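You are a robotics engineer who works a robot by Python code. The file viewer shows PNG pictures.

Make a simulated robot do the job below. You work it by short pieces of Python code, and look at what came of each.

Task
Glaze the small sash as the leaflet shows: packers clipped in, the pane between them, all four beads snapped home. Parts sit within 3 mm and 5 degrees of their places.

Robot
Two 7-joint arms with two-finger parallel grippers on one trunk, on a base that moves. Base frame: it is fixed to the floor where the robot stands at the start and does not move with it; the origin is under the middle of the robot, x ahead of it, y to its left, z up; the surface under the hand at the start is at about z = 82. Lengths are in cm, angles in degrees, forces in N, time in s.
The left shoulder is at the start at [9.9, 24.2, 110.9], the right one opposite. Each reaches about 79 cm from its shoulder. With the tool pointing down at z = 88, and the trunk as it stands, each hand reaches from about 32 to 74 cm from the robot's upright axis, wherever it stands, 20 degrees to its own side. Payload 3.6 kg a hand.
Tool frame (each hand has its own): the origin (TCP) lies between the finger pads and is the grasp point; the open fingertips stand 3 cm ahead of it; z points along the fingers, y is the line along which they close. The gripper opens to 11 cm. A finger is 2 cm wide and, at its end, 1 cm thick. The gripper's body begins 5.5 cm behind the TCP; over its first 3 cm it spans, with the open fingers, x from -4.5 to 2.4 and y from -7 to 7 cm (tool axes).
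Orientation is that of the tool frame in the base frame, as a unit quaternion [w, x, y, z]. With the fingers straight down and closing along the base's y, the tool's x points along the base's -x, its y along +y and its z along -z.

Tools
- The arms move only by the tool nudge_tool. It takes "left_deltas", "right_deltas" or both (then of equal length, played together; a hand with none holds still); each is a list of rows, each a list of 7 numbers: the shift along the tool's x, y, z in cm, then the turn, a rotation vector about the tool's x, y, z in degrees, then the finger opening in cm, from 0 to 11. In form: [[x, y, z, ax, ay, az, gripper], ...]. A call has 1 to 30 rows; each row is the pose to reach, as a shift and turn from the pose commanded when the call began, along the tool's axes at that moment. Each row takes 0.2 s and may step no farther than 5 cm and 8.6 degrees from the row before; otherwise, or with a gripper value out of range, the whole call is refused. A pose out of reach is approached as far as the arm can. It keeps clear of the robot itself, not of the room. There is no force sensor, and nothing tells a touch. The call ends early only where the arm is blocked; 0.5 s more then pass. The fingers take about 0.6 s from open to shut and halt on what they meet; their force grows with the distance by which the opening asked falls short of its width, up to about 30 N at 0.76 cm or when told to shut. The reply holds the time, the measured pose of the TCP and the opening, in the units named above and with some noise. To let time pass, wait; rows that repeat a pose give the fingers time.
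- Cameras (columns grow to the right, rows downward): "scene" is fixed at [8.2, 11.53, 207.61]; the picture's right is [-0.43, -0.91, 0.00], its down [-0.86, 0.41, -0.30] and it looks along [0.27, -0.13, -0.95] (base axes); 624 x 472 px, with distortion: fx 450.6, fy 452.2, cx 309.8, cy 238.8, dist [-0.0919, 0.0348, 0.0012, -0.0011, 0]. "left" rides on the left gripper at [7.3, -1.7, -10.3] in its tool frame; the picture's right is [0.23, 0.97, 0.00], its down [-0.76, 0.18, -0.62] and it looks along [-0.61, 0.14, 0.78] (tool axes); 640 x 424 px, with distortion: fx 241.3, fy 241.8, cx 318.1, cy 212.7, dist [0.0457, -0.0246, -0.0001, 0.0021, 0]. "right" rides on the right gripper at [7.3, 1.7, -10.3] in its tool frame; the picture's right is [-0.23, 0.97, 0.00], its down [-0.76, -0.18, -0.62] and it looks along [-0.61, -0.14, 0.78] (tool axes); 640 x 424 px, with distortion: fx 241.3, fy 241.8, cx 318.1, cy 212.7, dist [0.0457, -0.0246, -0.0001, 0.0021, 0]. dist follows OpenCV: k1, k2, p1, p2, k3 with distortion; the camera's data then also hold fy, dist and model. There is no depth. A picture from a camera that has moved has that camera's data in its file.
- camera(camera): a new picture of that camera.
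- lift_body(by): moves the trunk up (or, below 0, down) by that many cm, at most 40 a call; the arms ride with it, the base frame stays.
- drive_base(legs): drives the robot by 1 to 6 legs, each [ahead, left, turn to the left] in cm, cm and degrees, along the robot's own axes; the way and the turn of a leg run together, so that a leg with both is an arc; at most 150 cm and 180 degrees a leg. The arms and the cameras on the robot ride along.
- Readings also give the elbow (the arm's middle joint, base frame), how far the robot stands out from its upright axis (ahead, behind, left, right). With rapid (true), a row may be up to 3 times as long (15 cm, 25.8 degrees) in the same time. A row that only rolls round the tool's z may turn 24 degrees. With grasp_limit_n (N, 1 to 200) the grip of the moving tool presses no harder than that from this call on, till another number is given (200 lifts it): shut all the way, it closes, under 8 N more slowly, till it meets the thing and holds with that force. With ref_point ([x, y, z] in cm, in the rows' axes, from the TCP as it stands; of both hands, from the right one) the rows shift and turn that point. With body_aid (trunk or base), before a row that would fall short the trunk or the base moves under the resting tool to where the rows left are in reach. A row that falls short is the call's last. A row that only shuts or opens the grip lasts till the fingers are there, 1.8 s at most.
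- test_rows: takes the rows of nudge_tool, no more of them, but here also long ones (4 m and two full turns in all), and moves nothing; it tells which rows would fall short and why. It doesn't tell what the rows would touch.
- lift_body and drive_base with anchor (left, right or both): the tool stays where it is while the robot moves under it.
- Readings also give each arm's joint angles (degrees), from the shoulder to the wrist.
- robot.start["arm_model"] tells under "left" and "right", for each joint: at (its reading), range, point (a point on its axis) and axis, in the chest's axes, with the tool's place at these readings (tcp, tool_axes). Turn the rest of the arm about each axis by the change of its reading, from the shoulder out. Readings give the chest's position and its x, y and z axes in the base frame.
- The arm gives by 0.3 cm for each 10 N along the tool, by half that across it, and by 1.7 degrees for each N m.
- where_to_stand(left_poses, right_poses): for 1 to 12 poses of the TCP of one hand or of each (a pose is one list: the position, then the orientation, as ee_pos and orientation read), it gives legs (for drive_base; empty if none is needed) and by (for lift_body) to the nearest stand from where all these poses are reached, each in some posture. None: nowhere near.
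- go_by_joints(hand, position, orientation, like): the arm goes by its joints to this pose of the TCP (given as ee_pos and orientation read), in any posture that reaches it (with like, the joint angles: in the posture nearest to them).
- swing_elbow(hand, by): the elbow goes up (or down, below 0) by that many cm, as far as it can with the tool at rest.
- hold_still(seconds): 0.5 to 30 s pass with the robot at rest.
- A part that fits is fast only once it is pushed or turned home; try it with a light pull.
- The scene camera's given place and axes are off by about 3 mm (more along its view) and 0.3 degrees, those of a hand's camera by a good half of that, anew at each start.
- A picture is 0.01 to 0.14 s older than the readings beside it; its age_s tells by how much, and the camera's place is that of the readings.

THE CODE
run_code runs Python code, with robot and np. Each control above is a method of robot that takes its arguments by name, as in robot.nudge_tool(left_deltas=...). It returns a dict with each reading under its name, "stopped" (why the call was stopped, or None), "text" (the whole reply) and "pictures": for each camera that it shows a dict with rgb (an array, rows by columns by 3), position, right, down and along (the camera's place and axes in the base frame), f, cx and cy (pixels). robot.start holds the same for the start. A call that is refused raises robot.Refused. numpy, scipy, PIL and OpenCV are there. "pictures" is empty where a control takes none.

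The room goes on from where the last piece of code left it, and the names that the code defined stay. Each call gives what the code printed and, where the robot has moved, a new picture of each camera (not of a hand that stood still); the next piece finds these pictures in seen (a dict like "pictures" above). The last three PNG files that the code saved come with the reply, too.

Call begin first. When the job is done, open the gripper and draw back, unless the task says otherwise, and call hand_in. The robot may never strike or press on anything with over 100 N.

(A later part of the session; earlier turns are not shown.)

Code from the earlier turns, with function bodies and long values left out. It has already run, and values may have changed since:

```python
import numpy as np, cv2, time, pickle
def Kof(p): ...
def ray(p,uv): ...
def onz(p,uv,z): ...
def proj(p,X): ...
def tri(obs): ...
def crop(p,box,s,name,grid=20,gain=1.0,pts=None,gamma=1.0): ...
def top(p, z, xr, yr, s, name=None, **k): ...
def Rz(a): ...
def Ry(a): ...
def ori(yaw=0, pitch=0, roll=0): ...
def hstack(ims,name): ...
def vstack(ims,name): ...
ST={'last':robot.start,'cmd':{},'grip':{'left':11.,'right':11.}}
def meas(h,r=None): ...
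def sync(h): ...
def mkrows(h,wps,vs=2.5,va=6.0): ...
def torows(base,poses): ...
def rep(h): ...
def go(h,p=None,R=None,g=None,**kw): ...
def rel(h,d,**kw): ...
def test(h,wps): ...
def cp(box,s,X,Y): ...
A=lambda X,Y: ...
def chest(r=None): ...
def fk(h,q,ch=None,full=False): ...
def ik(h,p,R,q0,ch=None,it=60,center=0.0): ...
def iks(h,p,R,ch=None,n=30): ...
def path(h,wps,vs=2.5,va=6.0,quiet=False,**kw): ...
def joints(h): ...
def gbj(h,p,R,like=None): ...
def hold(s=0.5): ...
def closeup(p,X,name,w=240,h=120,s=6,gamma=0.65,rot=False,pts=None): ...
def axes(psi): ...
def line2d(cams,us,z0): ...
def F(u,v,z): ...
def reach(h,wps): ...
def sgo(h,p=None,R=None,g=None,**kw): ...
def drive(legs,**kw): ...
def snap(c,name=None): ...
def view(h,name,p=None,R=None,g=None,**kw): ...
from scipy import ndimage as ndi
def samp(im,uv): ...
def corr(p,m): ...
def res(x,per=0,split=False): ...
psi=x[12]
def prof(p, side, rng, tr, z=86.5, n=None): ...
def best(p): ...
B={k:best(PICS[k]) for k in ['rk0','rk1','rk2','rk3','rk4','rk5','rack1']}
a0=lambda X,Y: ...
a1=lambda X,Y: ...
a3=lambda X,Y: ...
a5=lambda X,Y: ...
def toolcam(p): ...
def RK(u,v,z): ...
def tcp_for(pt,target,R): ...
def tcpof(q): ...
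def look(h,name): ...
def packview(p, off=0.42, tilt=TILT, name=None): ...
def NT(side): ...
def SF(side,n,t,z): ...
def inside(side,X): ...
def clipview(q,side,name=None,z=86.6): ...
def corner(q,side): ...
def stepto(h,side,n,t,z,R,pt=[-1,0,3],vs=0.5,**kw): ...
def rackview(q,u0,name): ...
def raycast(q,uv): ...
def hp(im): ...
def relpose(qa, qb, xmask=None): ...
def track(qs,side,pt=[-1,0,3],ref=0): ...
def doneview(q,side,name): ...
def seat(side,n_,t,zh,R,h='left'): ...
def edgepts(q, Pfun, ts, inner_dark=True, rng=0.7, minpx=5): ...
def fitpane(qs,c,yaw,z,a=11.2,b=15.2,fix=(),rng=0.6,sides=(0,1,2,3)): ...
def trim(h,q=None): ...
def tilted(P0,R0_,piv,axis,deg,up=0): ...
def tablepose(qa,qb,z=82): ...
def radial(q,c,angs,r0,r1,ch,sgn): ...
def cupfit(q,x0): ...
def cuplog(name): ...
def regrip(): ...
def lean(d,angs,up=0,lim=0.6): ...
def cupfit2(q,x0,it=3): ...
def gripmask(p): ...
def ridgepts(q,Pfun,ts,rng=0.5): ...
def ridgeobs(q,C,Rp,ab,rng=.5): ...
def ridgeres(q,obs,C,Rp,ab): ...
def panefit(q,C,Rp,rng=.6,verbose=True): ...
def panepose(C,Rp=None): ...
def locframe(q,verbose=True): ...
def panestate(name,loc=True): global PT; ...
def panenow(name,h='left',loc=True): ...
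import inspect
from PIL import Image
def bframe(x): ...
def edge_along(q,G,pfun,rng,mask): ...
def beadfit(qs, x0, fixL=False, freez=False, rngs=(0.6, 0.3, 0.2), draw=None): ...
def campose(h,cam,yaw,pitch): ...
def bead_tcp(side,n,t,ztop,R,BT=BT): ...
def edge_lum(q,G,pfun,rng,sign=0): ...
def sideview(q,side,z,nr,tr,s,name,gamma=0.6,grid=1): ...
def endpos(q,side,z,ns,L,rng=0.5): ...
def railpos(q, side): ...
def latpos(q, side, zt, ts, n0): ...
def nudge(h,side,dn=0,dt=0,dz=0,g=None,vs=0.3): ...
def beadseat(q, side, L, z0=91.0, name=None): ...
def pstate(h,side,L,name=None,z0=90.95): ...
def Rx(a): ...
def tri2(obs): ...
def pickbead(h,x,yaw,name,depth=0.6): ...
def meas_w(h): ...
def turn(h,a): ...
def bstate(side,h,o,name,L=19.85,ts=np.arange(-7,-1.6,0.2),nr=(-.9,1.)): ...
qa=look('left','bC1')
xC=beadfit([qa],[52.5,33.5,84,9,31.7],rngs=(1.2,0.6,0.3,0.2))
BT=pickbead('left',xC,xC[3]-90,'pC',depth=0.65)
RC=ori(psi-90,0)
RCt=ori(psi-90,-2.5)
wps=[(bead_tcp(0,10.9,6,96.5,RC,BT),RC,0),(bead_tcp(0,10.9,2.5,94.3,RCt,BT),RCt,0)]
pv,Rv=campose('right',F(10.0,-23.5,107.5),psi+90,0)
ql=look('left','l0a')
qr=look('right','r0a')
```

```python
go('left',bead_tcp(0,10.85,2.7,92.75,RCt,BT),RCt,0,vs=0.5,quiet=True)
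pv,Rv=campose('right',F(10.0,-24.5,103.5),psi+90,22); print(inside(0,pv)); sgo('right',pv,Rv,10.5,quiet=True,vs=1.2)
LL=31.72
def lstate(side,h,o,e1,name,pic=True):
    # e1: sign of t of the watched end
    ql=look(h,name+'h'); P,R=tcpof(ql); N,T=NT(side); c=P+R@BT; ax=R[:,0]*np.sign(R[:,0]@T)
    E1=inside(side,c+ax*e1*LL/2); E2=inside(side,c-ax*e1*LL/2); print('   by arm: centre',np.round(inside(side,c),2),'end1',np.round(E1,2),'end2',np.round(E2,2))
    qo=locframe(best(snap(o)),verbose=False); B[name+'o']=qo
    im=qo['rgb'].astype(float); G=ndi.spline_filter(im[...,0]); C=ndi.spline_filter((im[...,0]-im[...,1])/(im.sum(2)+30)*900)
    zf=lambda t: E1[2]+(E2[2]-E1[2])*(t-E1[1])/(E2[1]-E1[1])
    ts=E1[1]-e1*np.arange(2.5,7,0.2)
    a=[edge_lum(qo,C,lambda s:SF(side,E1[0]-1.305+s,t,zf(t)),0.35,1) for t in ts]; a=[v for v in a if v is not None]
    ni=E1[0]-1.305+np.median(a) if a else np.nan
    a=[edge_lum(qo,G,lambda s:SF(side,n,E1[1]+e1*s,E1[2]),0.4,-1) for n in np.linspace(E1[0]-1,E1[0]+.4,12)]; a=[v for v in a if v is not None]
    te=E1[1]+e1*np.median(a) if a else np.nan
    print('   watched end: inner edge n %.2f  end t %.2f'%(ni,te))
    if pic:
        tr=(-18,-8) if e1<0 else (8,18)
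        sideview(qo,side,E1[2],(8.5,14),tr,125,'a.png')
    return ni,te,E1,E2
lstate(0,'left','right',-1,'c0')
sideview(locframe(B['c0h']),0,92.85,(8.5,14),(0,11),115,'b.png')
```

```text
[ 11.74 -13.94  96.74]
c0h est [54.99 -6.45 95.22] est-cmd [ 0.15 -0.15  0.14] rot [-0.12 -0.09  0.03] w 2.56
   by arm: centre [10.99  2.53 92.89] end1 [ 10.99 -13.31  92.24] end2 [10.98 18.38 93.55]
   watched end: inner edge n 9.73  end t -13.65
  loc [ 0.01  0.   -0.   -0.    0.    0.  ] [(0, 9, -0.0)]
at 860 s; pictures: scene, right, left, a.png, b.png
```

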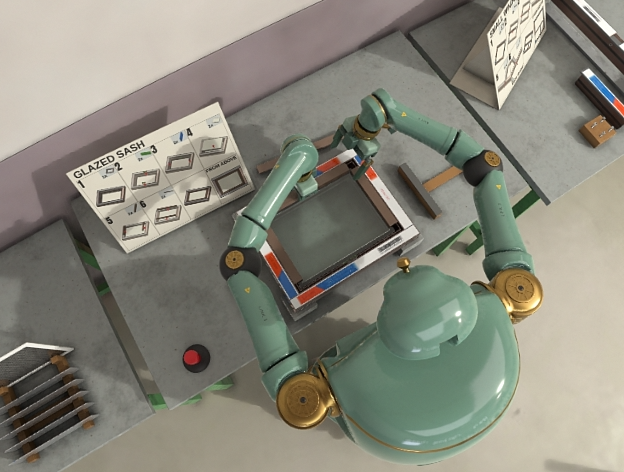

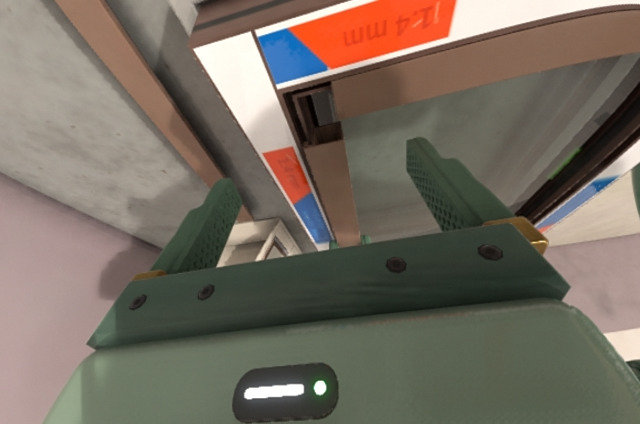

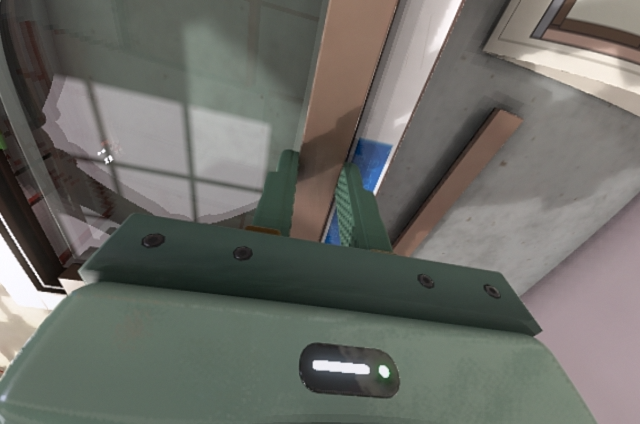

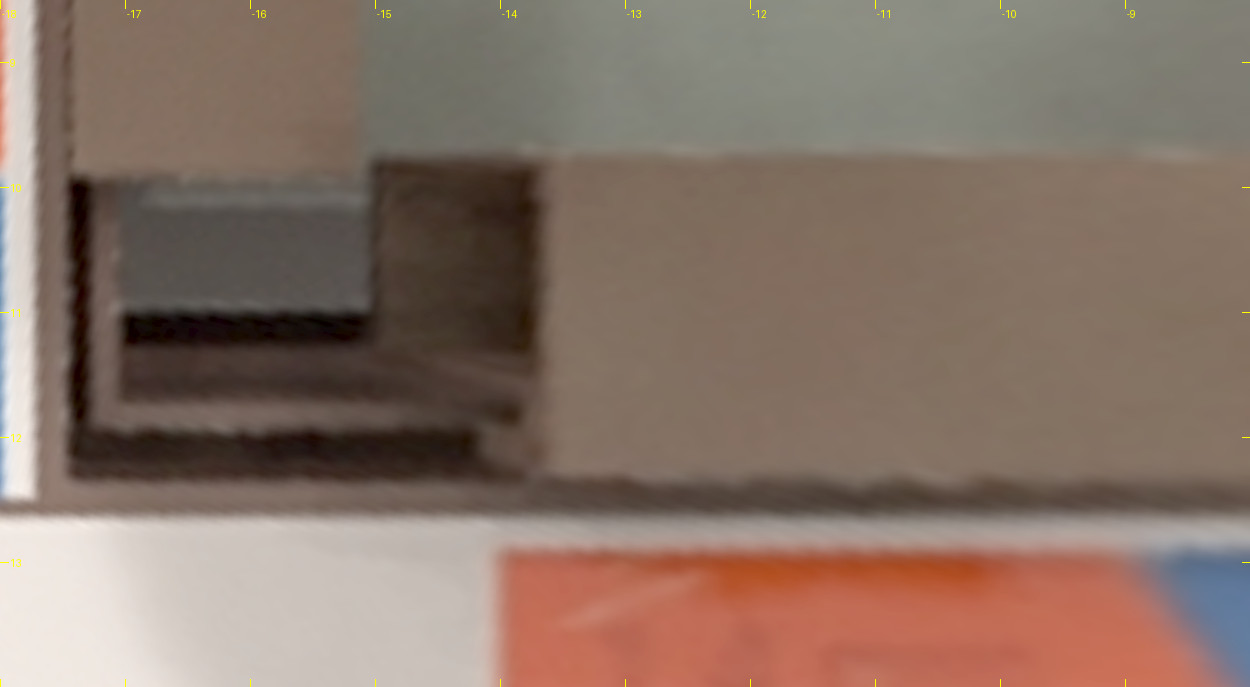

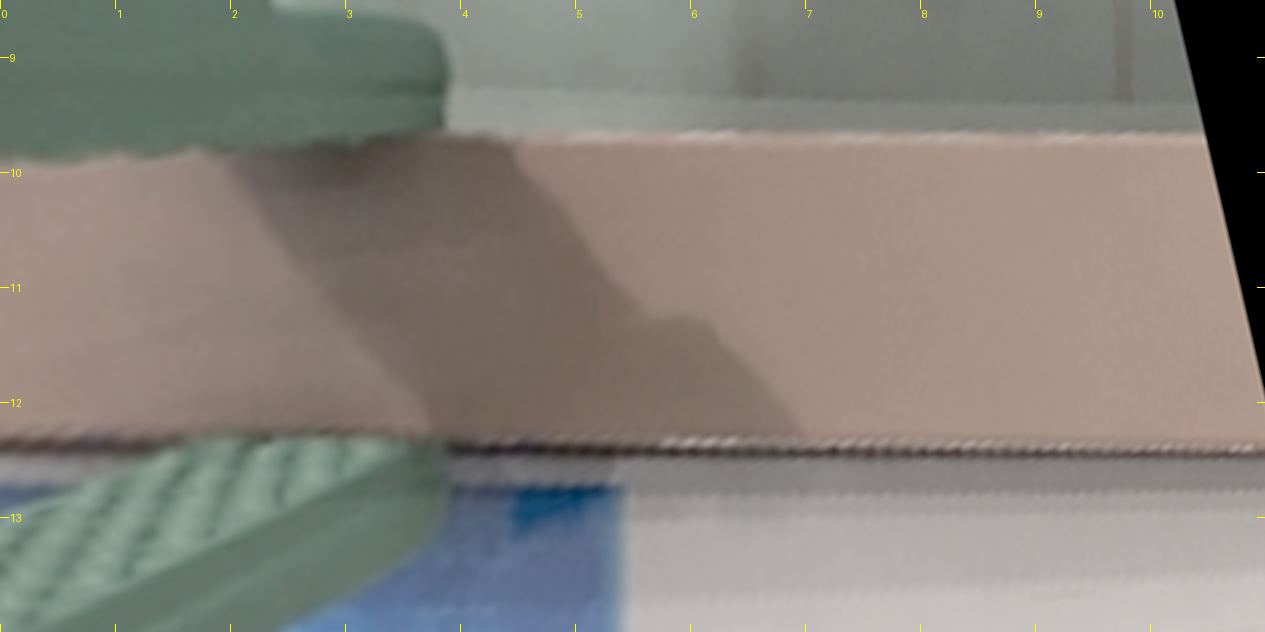

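```python
nudge('left',0,dz=-0.25,dn=0.1); ni,te,E1,E2=lstate(0,'left','right',-1,'c1',pic=False)
for k in range(3):
    if ni>9.99: break
    nudge('left',0,dn=np.clip(10.03-ni,0.06,0.18)); ni,te,E1,E2=lstate(0,'left','right',-1,'c2')
sideview(locframe(B['c2h']),0,92.7,(8.5,14),(0,11),115,'b.png')
```

```text
c1h est [55.17 -6.32 94.95] est-cmd [ 0.23 -0.03  0.12] rot [-0.19 -0.06 -0.  ] w 2.56
   by arm: centre [11.18  2.64 92.62] end1 [ 11.18 -13.21  91.98] end2 [11.18 18.48 93.26]
   watched end: inner edge n 9.84  end t nan
c2h est [55.22 -6.4  95.  ] est-cmd [ 0.11 -0.13  0.17] rot [-0.18 -0.03 -0.04] w 2.56
   by arm: centre [11.22  2.56 92.67] end1 [ 11.21 -13.29  92.03] end2 [11.23 18.4  93.31]
   watched end: inner edge n 9.96  end t -13.61
c2h est [55.36 -6.44 94.97] est-cmd [ 0.18 -0.18  0.15] rot [-0.22 -0.01 -0.16] w 2.56
   by arm: centre [11.36  2.49 92.65] end1 [ 11.31 -13.36  92.02] end2 [11.4  18.34 93.27]
   watched end: inner edge n 9.98  end t -13.69
c2h est [55.38 -6.44 94.98] est-cmd [ 0.13 -0.18  0.15] rot [-0.19  0.18 -0.24] w 2.56
   by arm: centre [11.36  2.5  92.65] end1 [ 11.29 -13.35  92.  ] end2 [11.43 18.34 93.29]
   watched end: inner edge n 9.99  end t -13.67
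  loc [0. 0. 0. 0. 0. 0.] []
at 864 s; pictures: scene, left, a.png, b.png
```

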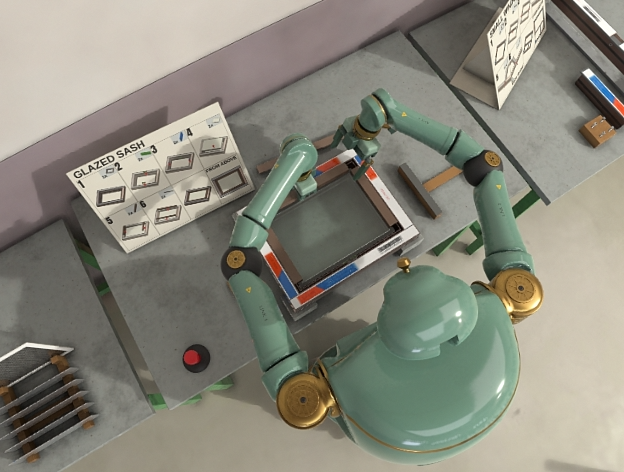

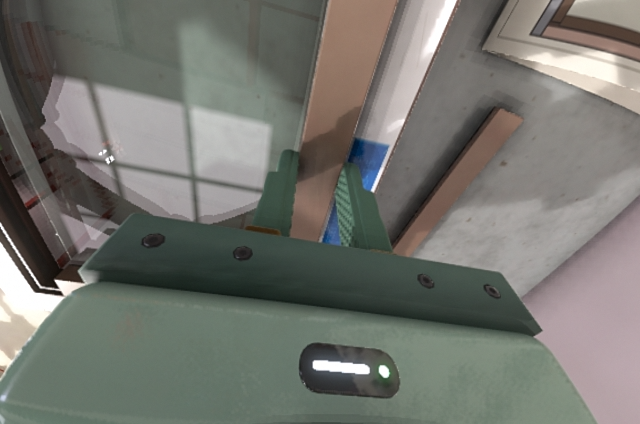

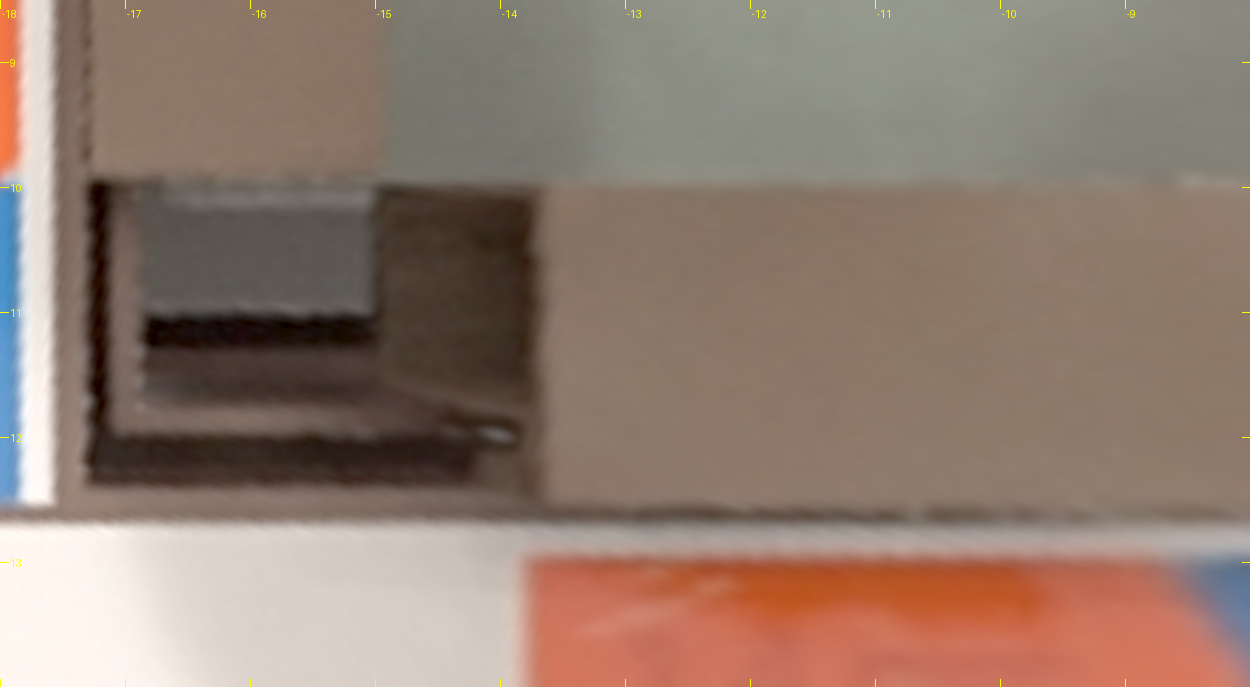

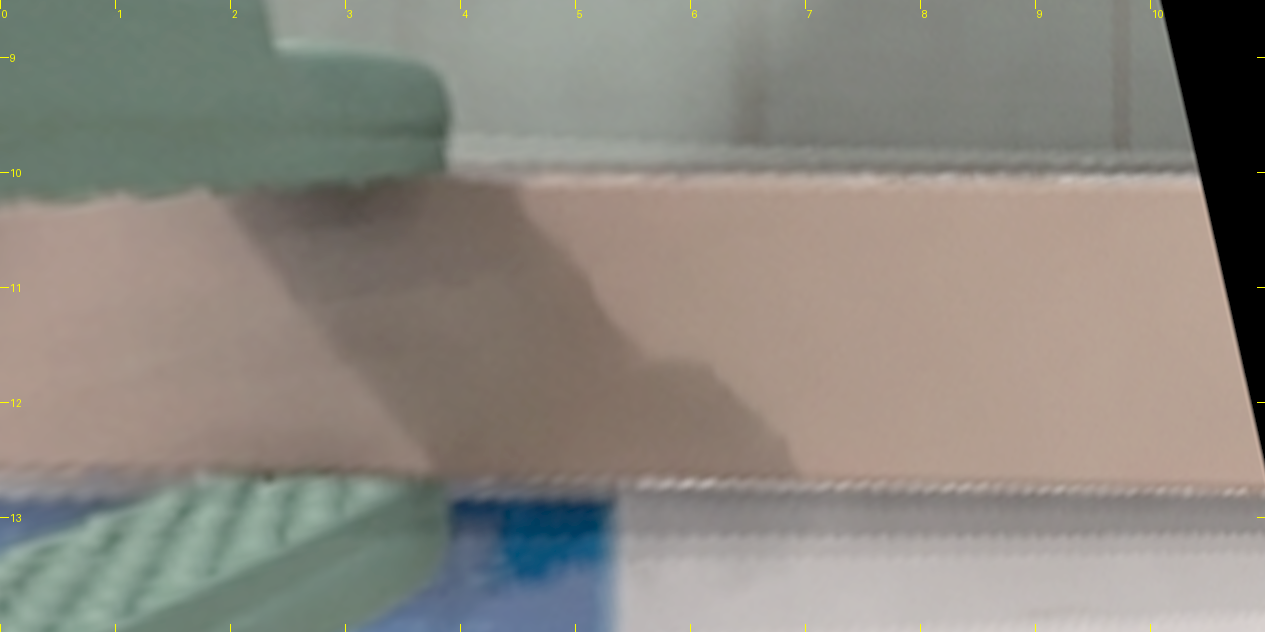

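```python
for d in (-0.6,-0.8,-0.6):
    nudge('left',0,dt=d,vs=0.2); ni,te,E1,E2=lstate(0,'left','right',-1,'c3')
    if abs(inside(0,tcpof(B['c3h'])[0])[1]-inside(0,ST['cmd']['left'][0])[1])>0.35: print('held back'); break
```

```text
c3h est [55.44 -6.87 94.93] est-cmd [ 0.13 -0.01  0.1 ] rot [-0.13 -0.01  0.01] w 2.56
   by arm: centre [11.39  2.07 92.6 ] end1 [ 11.39 -13.78  91.94] end2 [11.38 17.91 93.26]
   watched end: inner edge n 9.99  end t -14.12
c3h est [55.5  -7.86 94.89] est-cmd [ 0.1  -0.21  0.06] rot [-0.15  0.   -0.03] w 2.56
   by arm: centre [11.33  1.07 92.56] end1 [ 11.33 -14.78  91.91] end2 [11.34 16.92 93.21]
   watched end: inner edge n 10.00  end t -15.04
c3h est [55.55 -8.36 95.04] est-cmd [ 0.07 -0.11  0.21] rot [-0.12 -0.04 -0.09] w 2.56
   by arm: centre [11.32  0.58 92.71] end1 [ 11.3  -15.27  92.05] end2 [11.35 16.42 93.37]
   watched end: inner edge n 9.99  end t nan
at 869 s; pictures: scene, left, a.png
```

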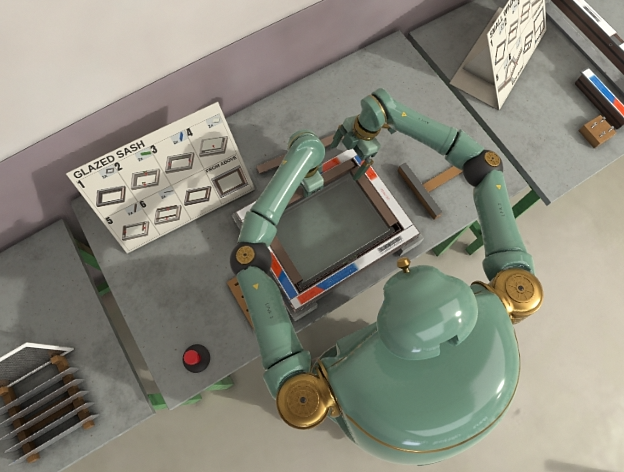

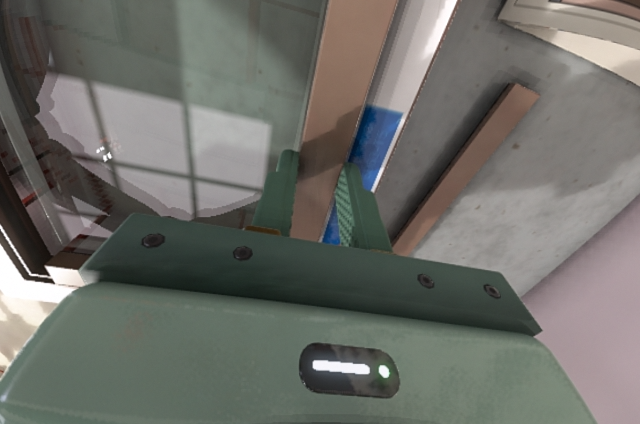

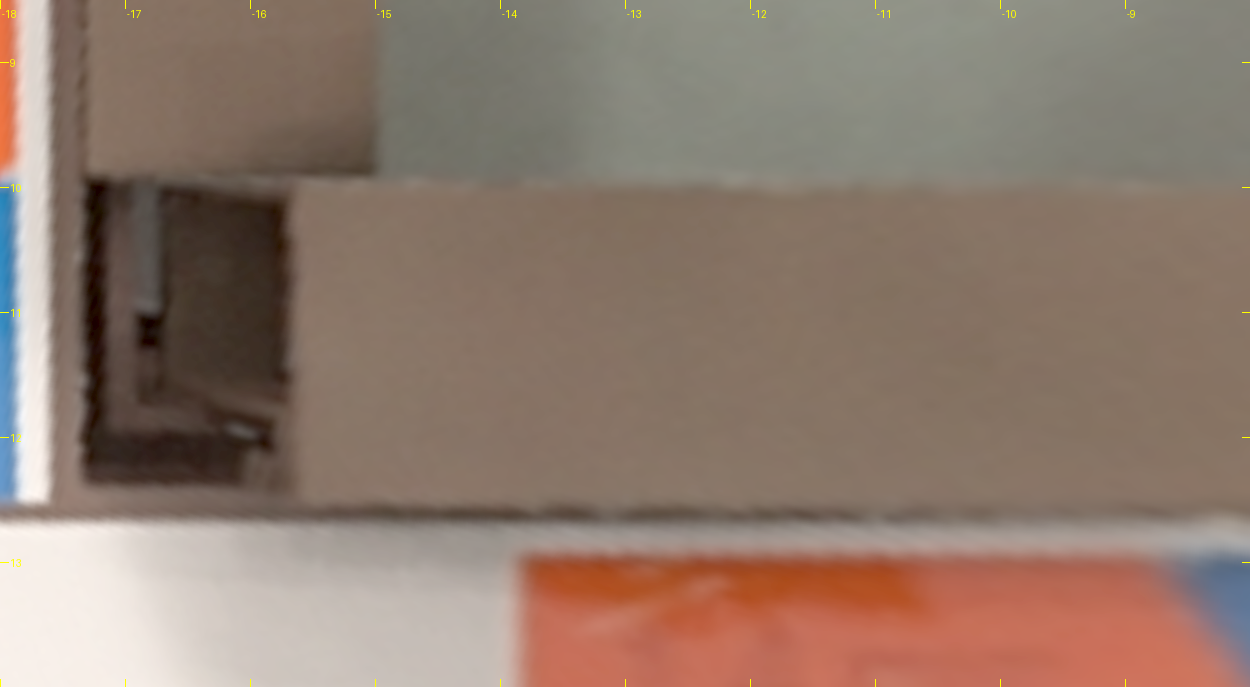

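```python
exec(inspect.getsource(lstate).replace("SF(side,n,E1[1]+e1*s,E1[2]),0.4,-1)","SF(side,n,E1[1]+e1*(s+0.25),E1[2]),0.4,-1)").replace("te=E1[1]+e1*np.median(a)","te=E1[1]+e1*(0.25+np.median(a))"))
for d in (-0.2,-0.15,-0.12,-0.1):
    nudge('left',0,dt=d,vs=0.2); print('cmd',np.round(inside(0,ST['cmd']['left'][0]),2)); ni,te,E1,E2=lstate(0,'left','right',-1,'c4')
```

```text
cmd [11.26  0.51 94.83]
c4h est [55.56 -8.6  94.98] est-cmd [ 0.07 -0.16  0.15] rot [-0.06  0.06 -0.2 ] w 2.56
   by arm: centre [11.31  0.33 92.65] end1 [ 11.25 -15.51  91.97] end2 [11.36 16.18 93.33]
   watched end: inner edge n 10.00  end t -15.85
cmd [11.26  0.36 94.83]
c4h est [55.61 -8.66 95.03] est-cmd [ 0.1  -0.06  0.21] rot [-0.12  0.09 -0.08] w 2.56
   by arm: centre [11.35  0.27 92.71] end1 [ 11.33 -15.58  92.04] end2 [11.38 16.12 93.37]
   watched end: inner edge n 10.00  end t -15.98
cmd [11.26  0.24 94.83]
c4h est [55.64 -8.78 94.94] est-cmd [ 0.11 -0.07  0.11] rot [-0.22  0.12 -0.17] w 2.56
   by arm: centre [11.36  0.14 92.61] end1 [ 11.31 -15.71  91.98] end2 [11.41 15.98 93.25]
   watched end: inner edge n 9.99  end t -16.04
cmd [11.26  0.14 94.83]
c4h est [55.58 -8.84 94.83] est-cmd [ 0.04 -0.03  0.  ] rot [-0.12  0.02 -0.1 ] w 2.56
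   by arm: centre [11.3  0.1 92.5] end1 [ 11.27 -15.75  91.84] end2 [11.32 15.94 93.16]
   watched end: inner edge n 10.00  end t -16.01
at 873 s; pictures: scene, left, a.png
```

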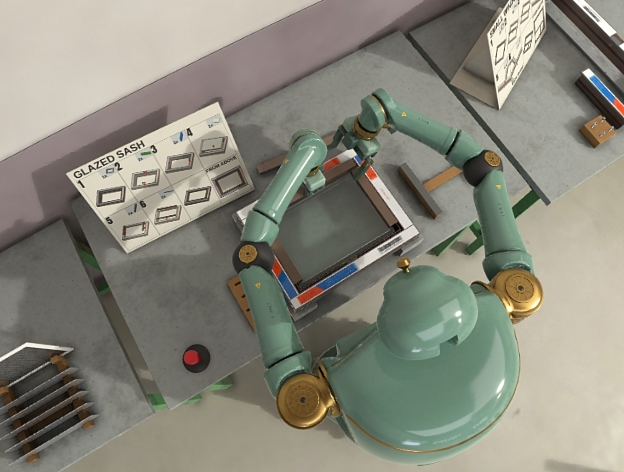

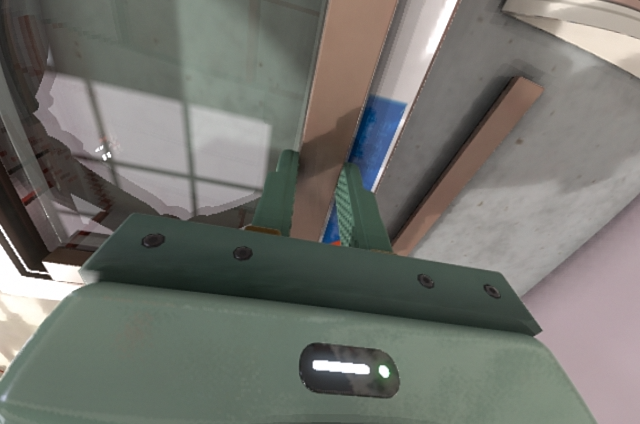

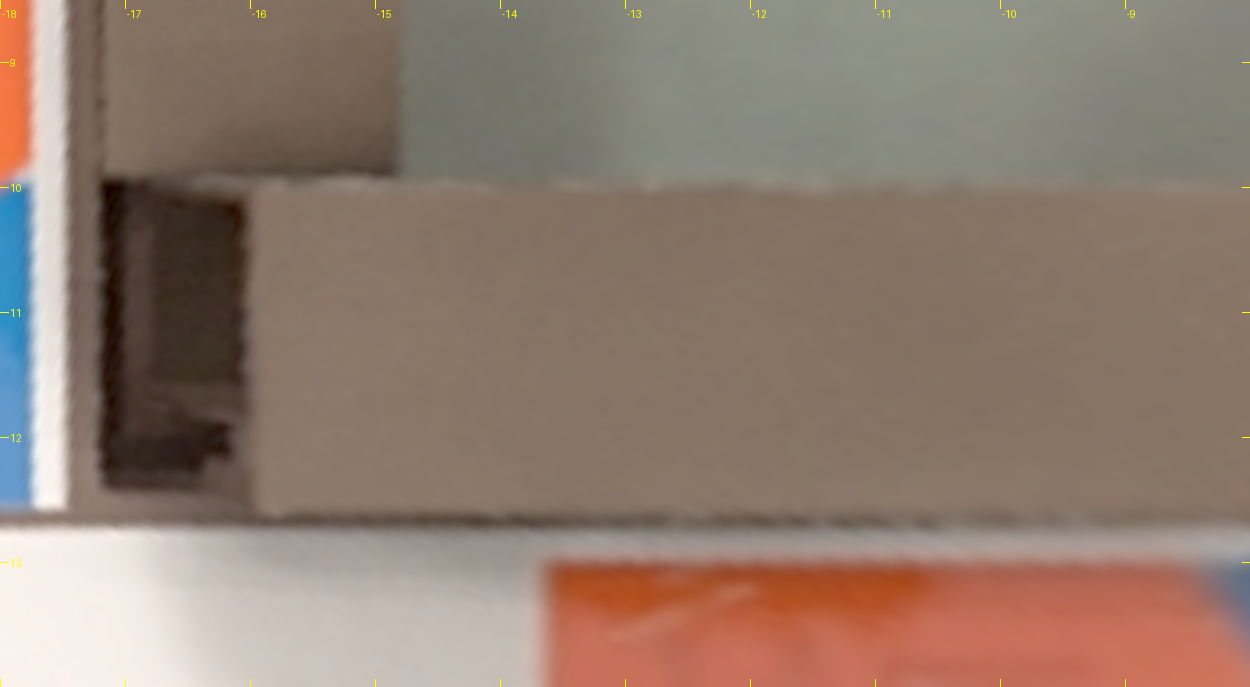

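```python
def setbead(h,side,n,t,z1,tilt,R0yaw,sgn):
    R=ori(R0yaw,sgn*tilt); zc=z1+LL/2*np.sin(np.radians(tilt)); go(h,bead_tcp(side,n,t,zc,R,BT),R,0,vs=0.2,va=0.5,quiet=True)
cc=inside(0,ST['cmd']['left'][0]+ST['cmd']['left'][1]@BT); print('cmd centre',cc, cc[2]-LL/2*np.sin(np.radians(2.5)))
for tilt in (2.0,1.6,1.2):
    setbead('left',0,cc[0],cc[1]-0.02,91.8,tilt,psi-90,-1); print('tilt',tilt); ni,te,E1,E2=lstate(0,'left','right',-1,'c5')
sideview(locframe(B['c5h']),0,92.2,(8.5,14),(-2,9),115,'b.png')
```

```text
cmd centre [11.26  0.13 92.5 ] 91.80819651638578
tilt 2.0
c5h est [55.63 -8.82 94.89] est-cmd [ 0.1  -0.01  0.21] rot [ 0.17  0.03 -0.07] w 2.56
   by arm: centre [11.36  0.09 92.56] end1 [ 11.34 -15.75  91.96] end2 [11.38 15.94 93.16]
   watched end: inner edge n 9.99  end t -16.13
tilt 1.6
c5h est [55.64 -8.8  94.72] est-cmd [ 0.11 -0.    0.15] rot [ 0.05 -0.1  -0.03] w 2.56
   by arm: centre [11.37  0.1  92.39] end1 [ 11.36 -15.76  91.94] end2 [11.38 15.95 92.85]
   watched end: inner edge n 9.99  end t -16.11
tilt 1.2
c5h est [55.57 -8.8  94.54] est-cmd [ 0.04 -0.02  0.08] rot [ 0.28  0.08 -0.07] w 2.56
   by arm: centre [11.29  0.09 92.21] end1 [ 11.27 -15.76  91.8 ] end2 [11.31 15.95 92.63]
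   watched end: inner edge n 9.99  end t -16.01
  loc [0. 0. 0. 0. 0. 0.] []
at 876 s; pictures: scene, left, a.png, b.png
```

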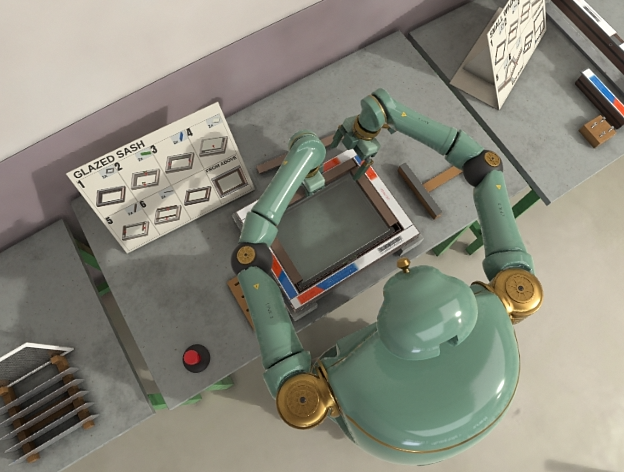

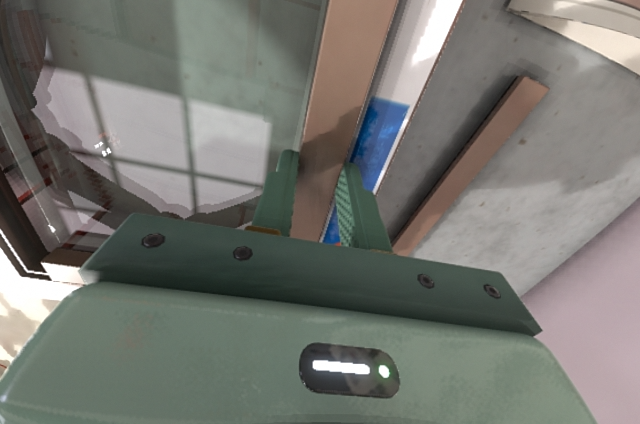

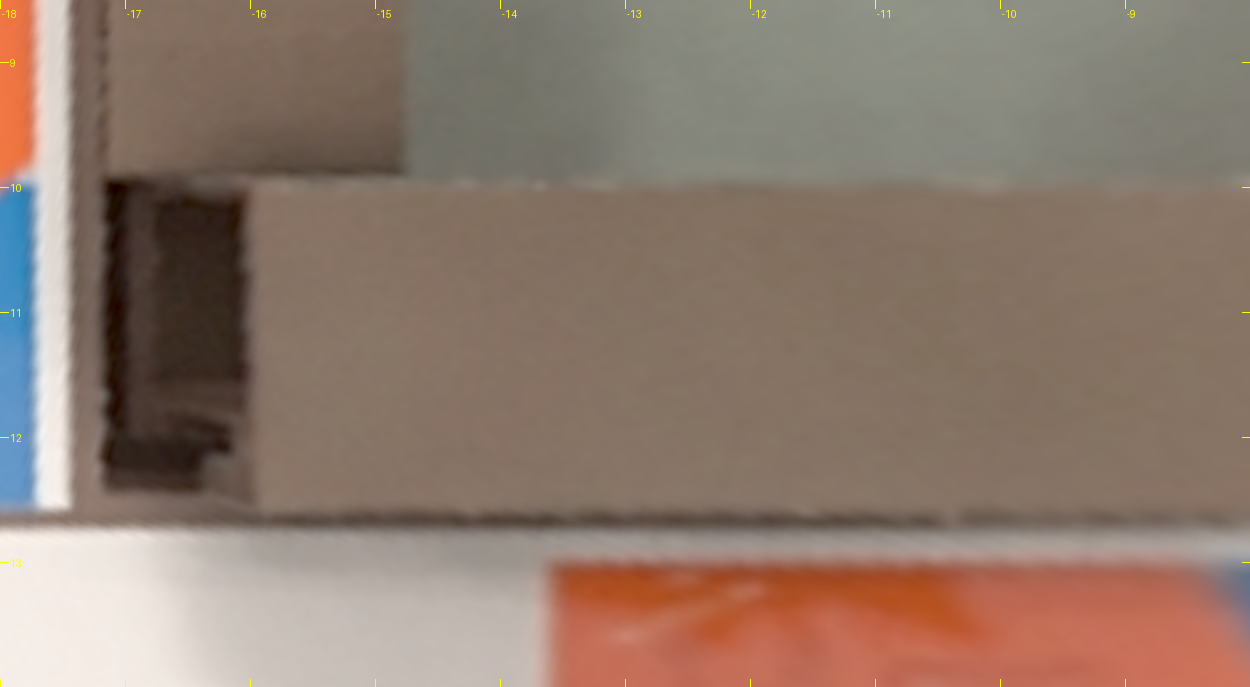

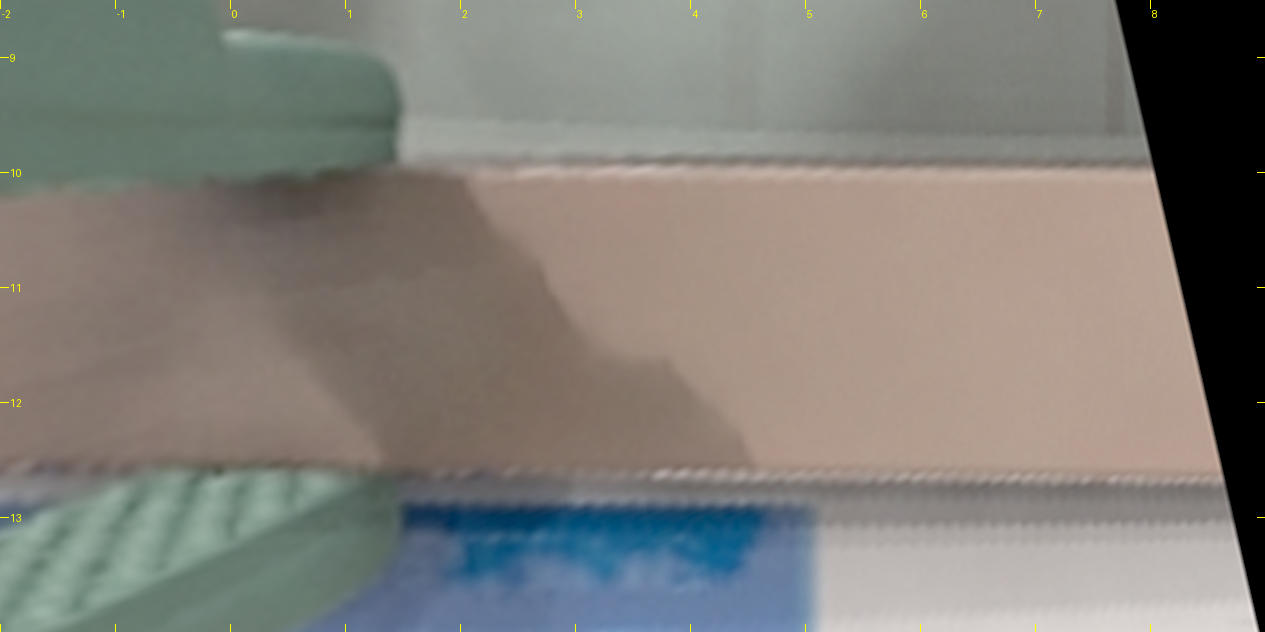

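```python
def inhand(h,name):
    # top edges of the held bead in the picture, to see slip
    p=B[name]; im=p['rgb'].astype(float); C=(im[...,0]-im[...,1])/(im.sum(2)+30)*900; out=[]
    for row in (8,70,130):
        c=ndi.gaussian_filter1d(C[row-3:row+4].mean(0),1); seg=np.where(c[230:420]>0.5*np.percentile(c[230:420],85))[0]; out.append((230+seg.min(),230+seg.max()))
    return out
for tilt in (0.8,0.4,0.0):
    setbead('left',0,cc[0],cc[1]-0.08,91.78,tilt,psi-90,-1); print('tilt',tilt); ni,te,E1,E2=lstate(0,'left','right',-1,'c6')
sideview(B['c6h'],0,91.8,(8.5,14),(-2,9),115,'b.png')
s=snap('scene'); crop(s,(225,135,385,235),8,'c.png',gamma=0.7)
```

```text
tilt 0.8
c6h est [55.55 -8.77 94.35] est-cmd [0.01 0.05 0.02] rot [0.11 0.05 0.1 ] w 2.56
   by arm: centre [11.27  0.11 92.03] end1 [ 11.3  -15.75  91.77] end2 [11.25 15.97 92.28]
   watched end: inner edge n 9.98  end t -16.01
tilt 0.4
c6h est [55.68 -8.66 94.28] est-cmd [0.14 0.14 0.06] rot [-0.03  0.26  0.14] w 2.56
   by arm: centre [11.41  0.18 91.95] end1 [ 11.45 -15.68  91.84] end2 [11.37 16.04 92.07]
   watched end: inner edge n 9.99  end t -16.05
tilt 0.0
c6h est [55.65 -8.69 94.3 ] est-cmd [0.12 0.1  0.19] rot [ 0.1  -0.08  0.08] w 2.56
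   by arm: centre [11.39  0.14 91.97] end1 [ 11.42 -15.72  91.95] end2 [11.37 16.   92.  ]
   watched end: inner edge n 9.99  end t -16.12
at 879 s; pictures: scene, left, a.png, b.png, c.png
```

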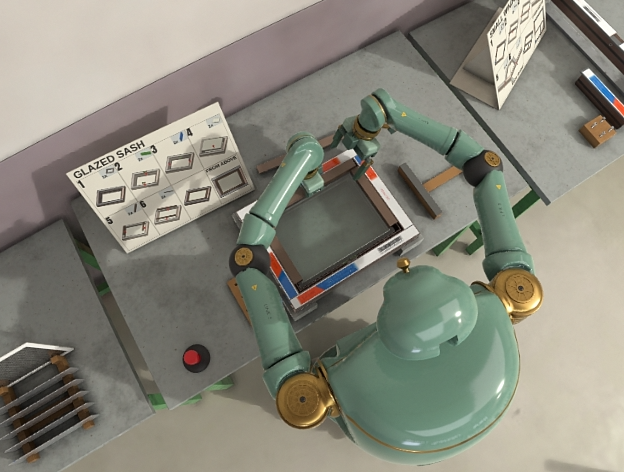

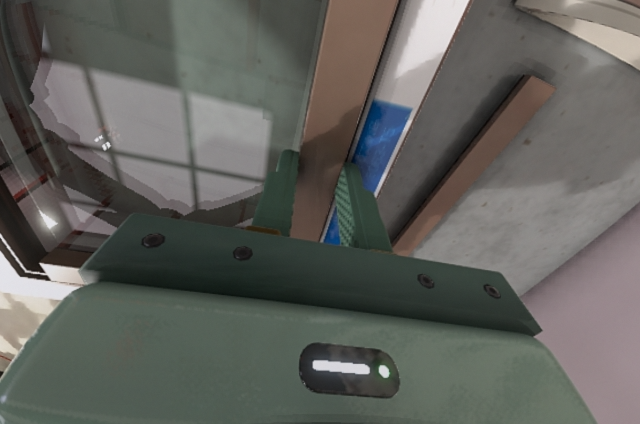

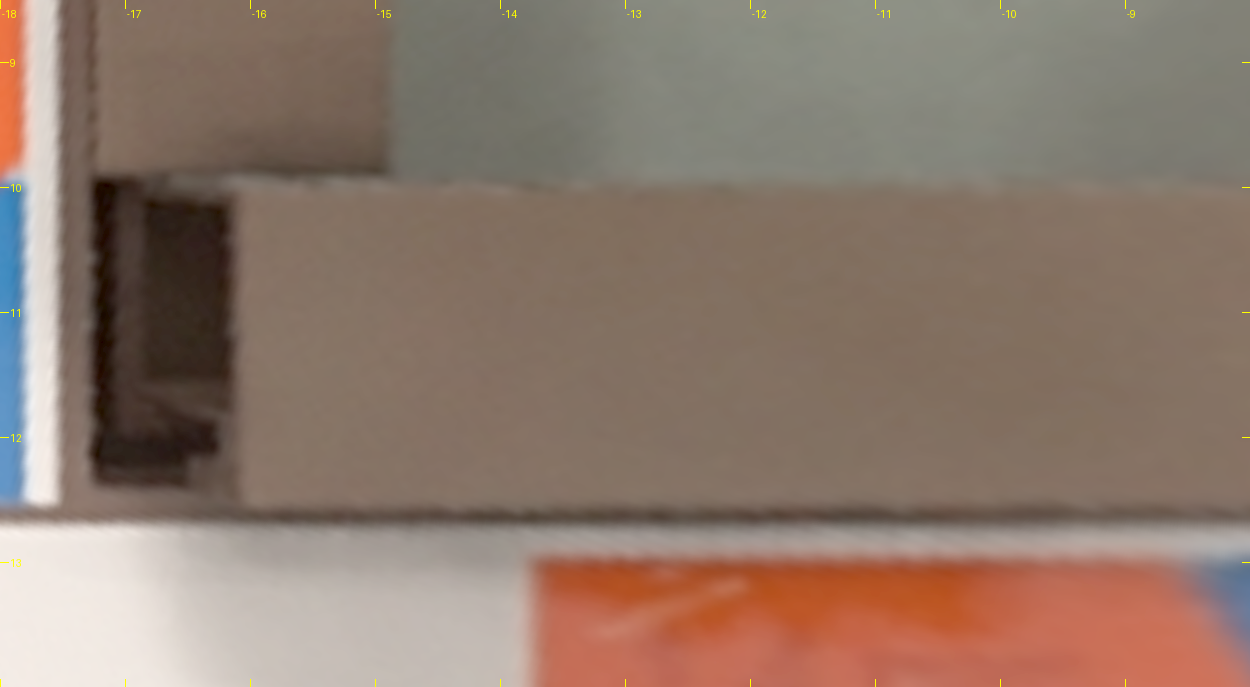

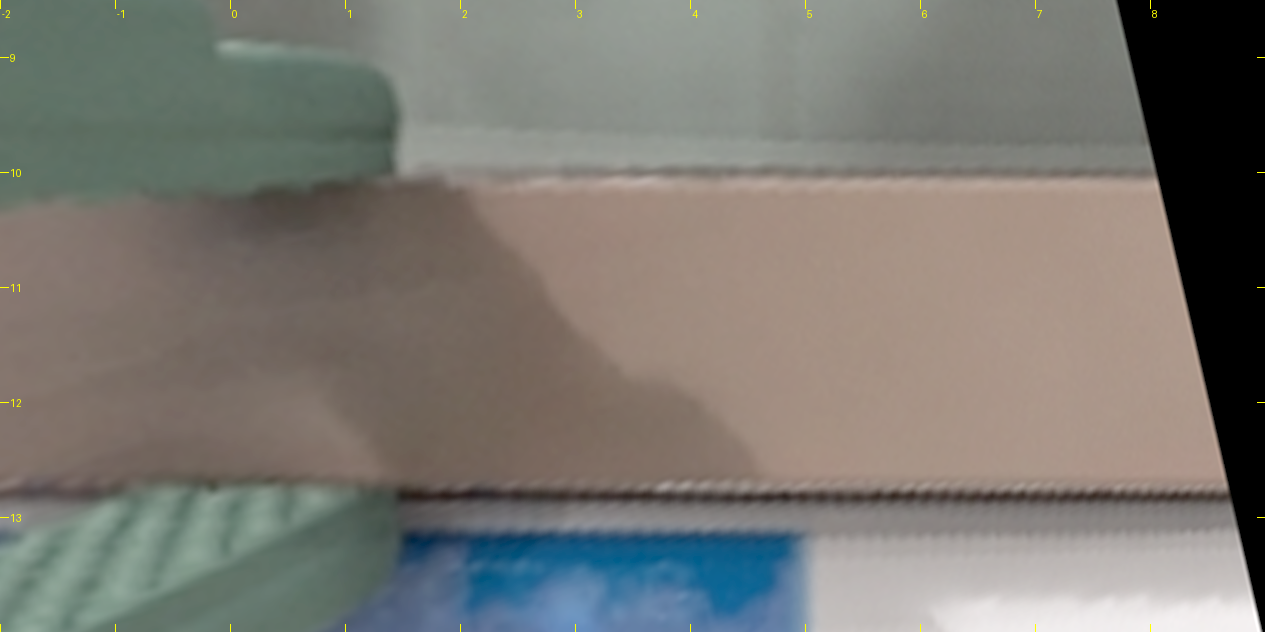

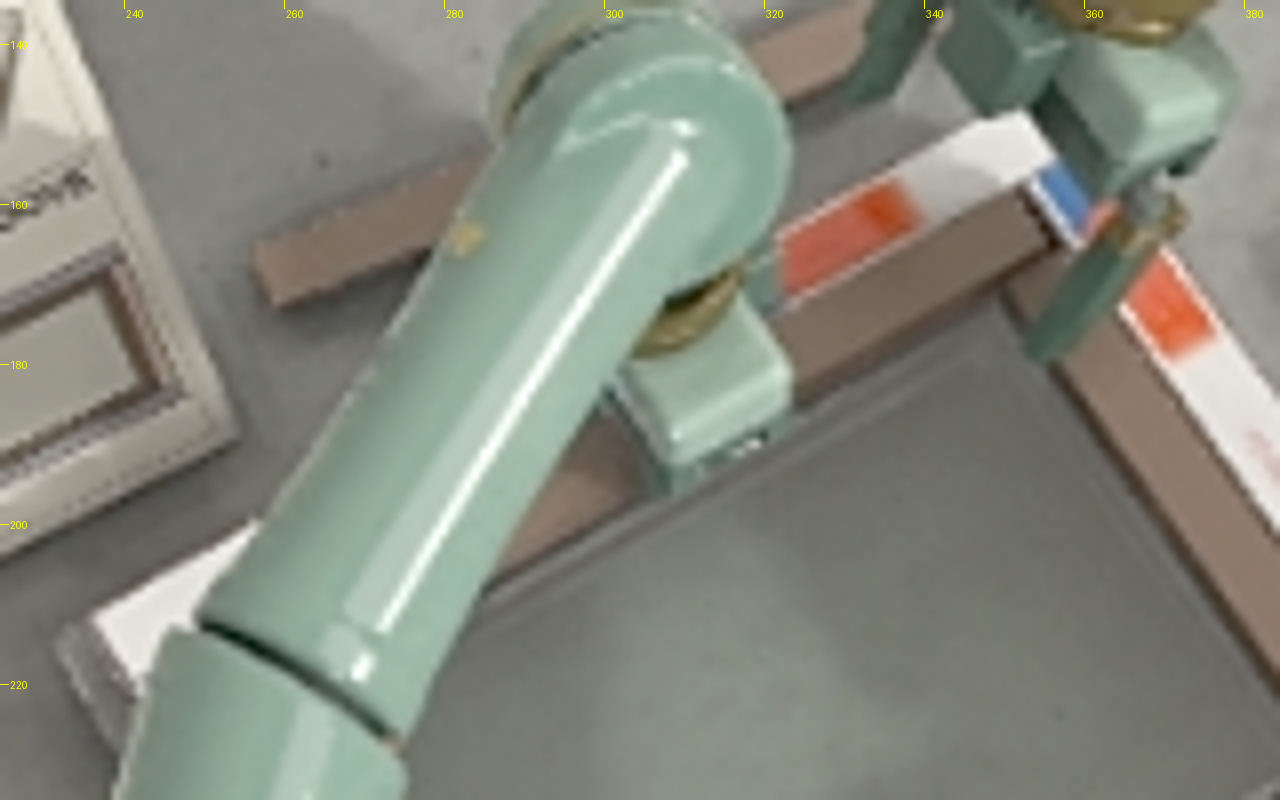

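```python
nudge('left',0,dz=-0.12,dt=0.07); lstate(0,'left','right',-1,'c7',pic=False)
go('left',None,None,2.95); hold(); ql=look('left','c8h'); qo=locframe(best(snap('right')))
sideview(qo,0,90.97,(8.5,14),(-18,-8),125,'a.png')
sideview(ql,0,90.97,(8.5,14),(-2,9),115,'b.png')
```

```text
c7h est [55.6  -8.69 94.13] est-cmd [0.08 0.03 0.14] rot [ 0.02 -0.12  0.12] w 2.56
   by arm: centre [11.35  0.14 91.8 ] end1 [ 11.38 -15.72  91.8 ] end2 [11.31 16.   91.8 ]
   watched end: inner edge n 9.99  end t -16.01
left t 880.9 pos [55.57 -8.96 94.19] err [ 0.04 -0.24  0.2 ] rot err [-0.   -0.    0.16] w 2.95
c8h est [55.57 -8.92 94.19] est-cmd [ 0.05 -0.2   0.2 ] rot [-0.02 -0.07  0.1 ] w 2.95
  loc [ 0.07 -0.18 -0.02 -0.03  0.04 -0.  ] [(0, 52, 0.0), (2, 32, -0.0), (3, 36, -0.0)]
at 882 s; pictures: scene, left, a.png, b.png
```

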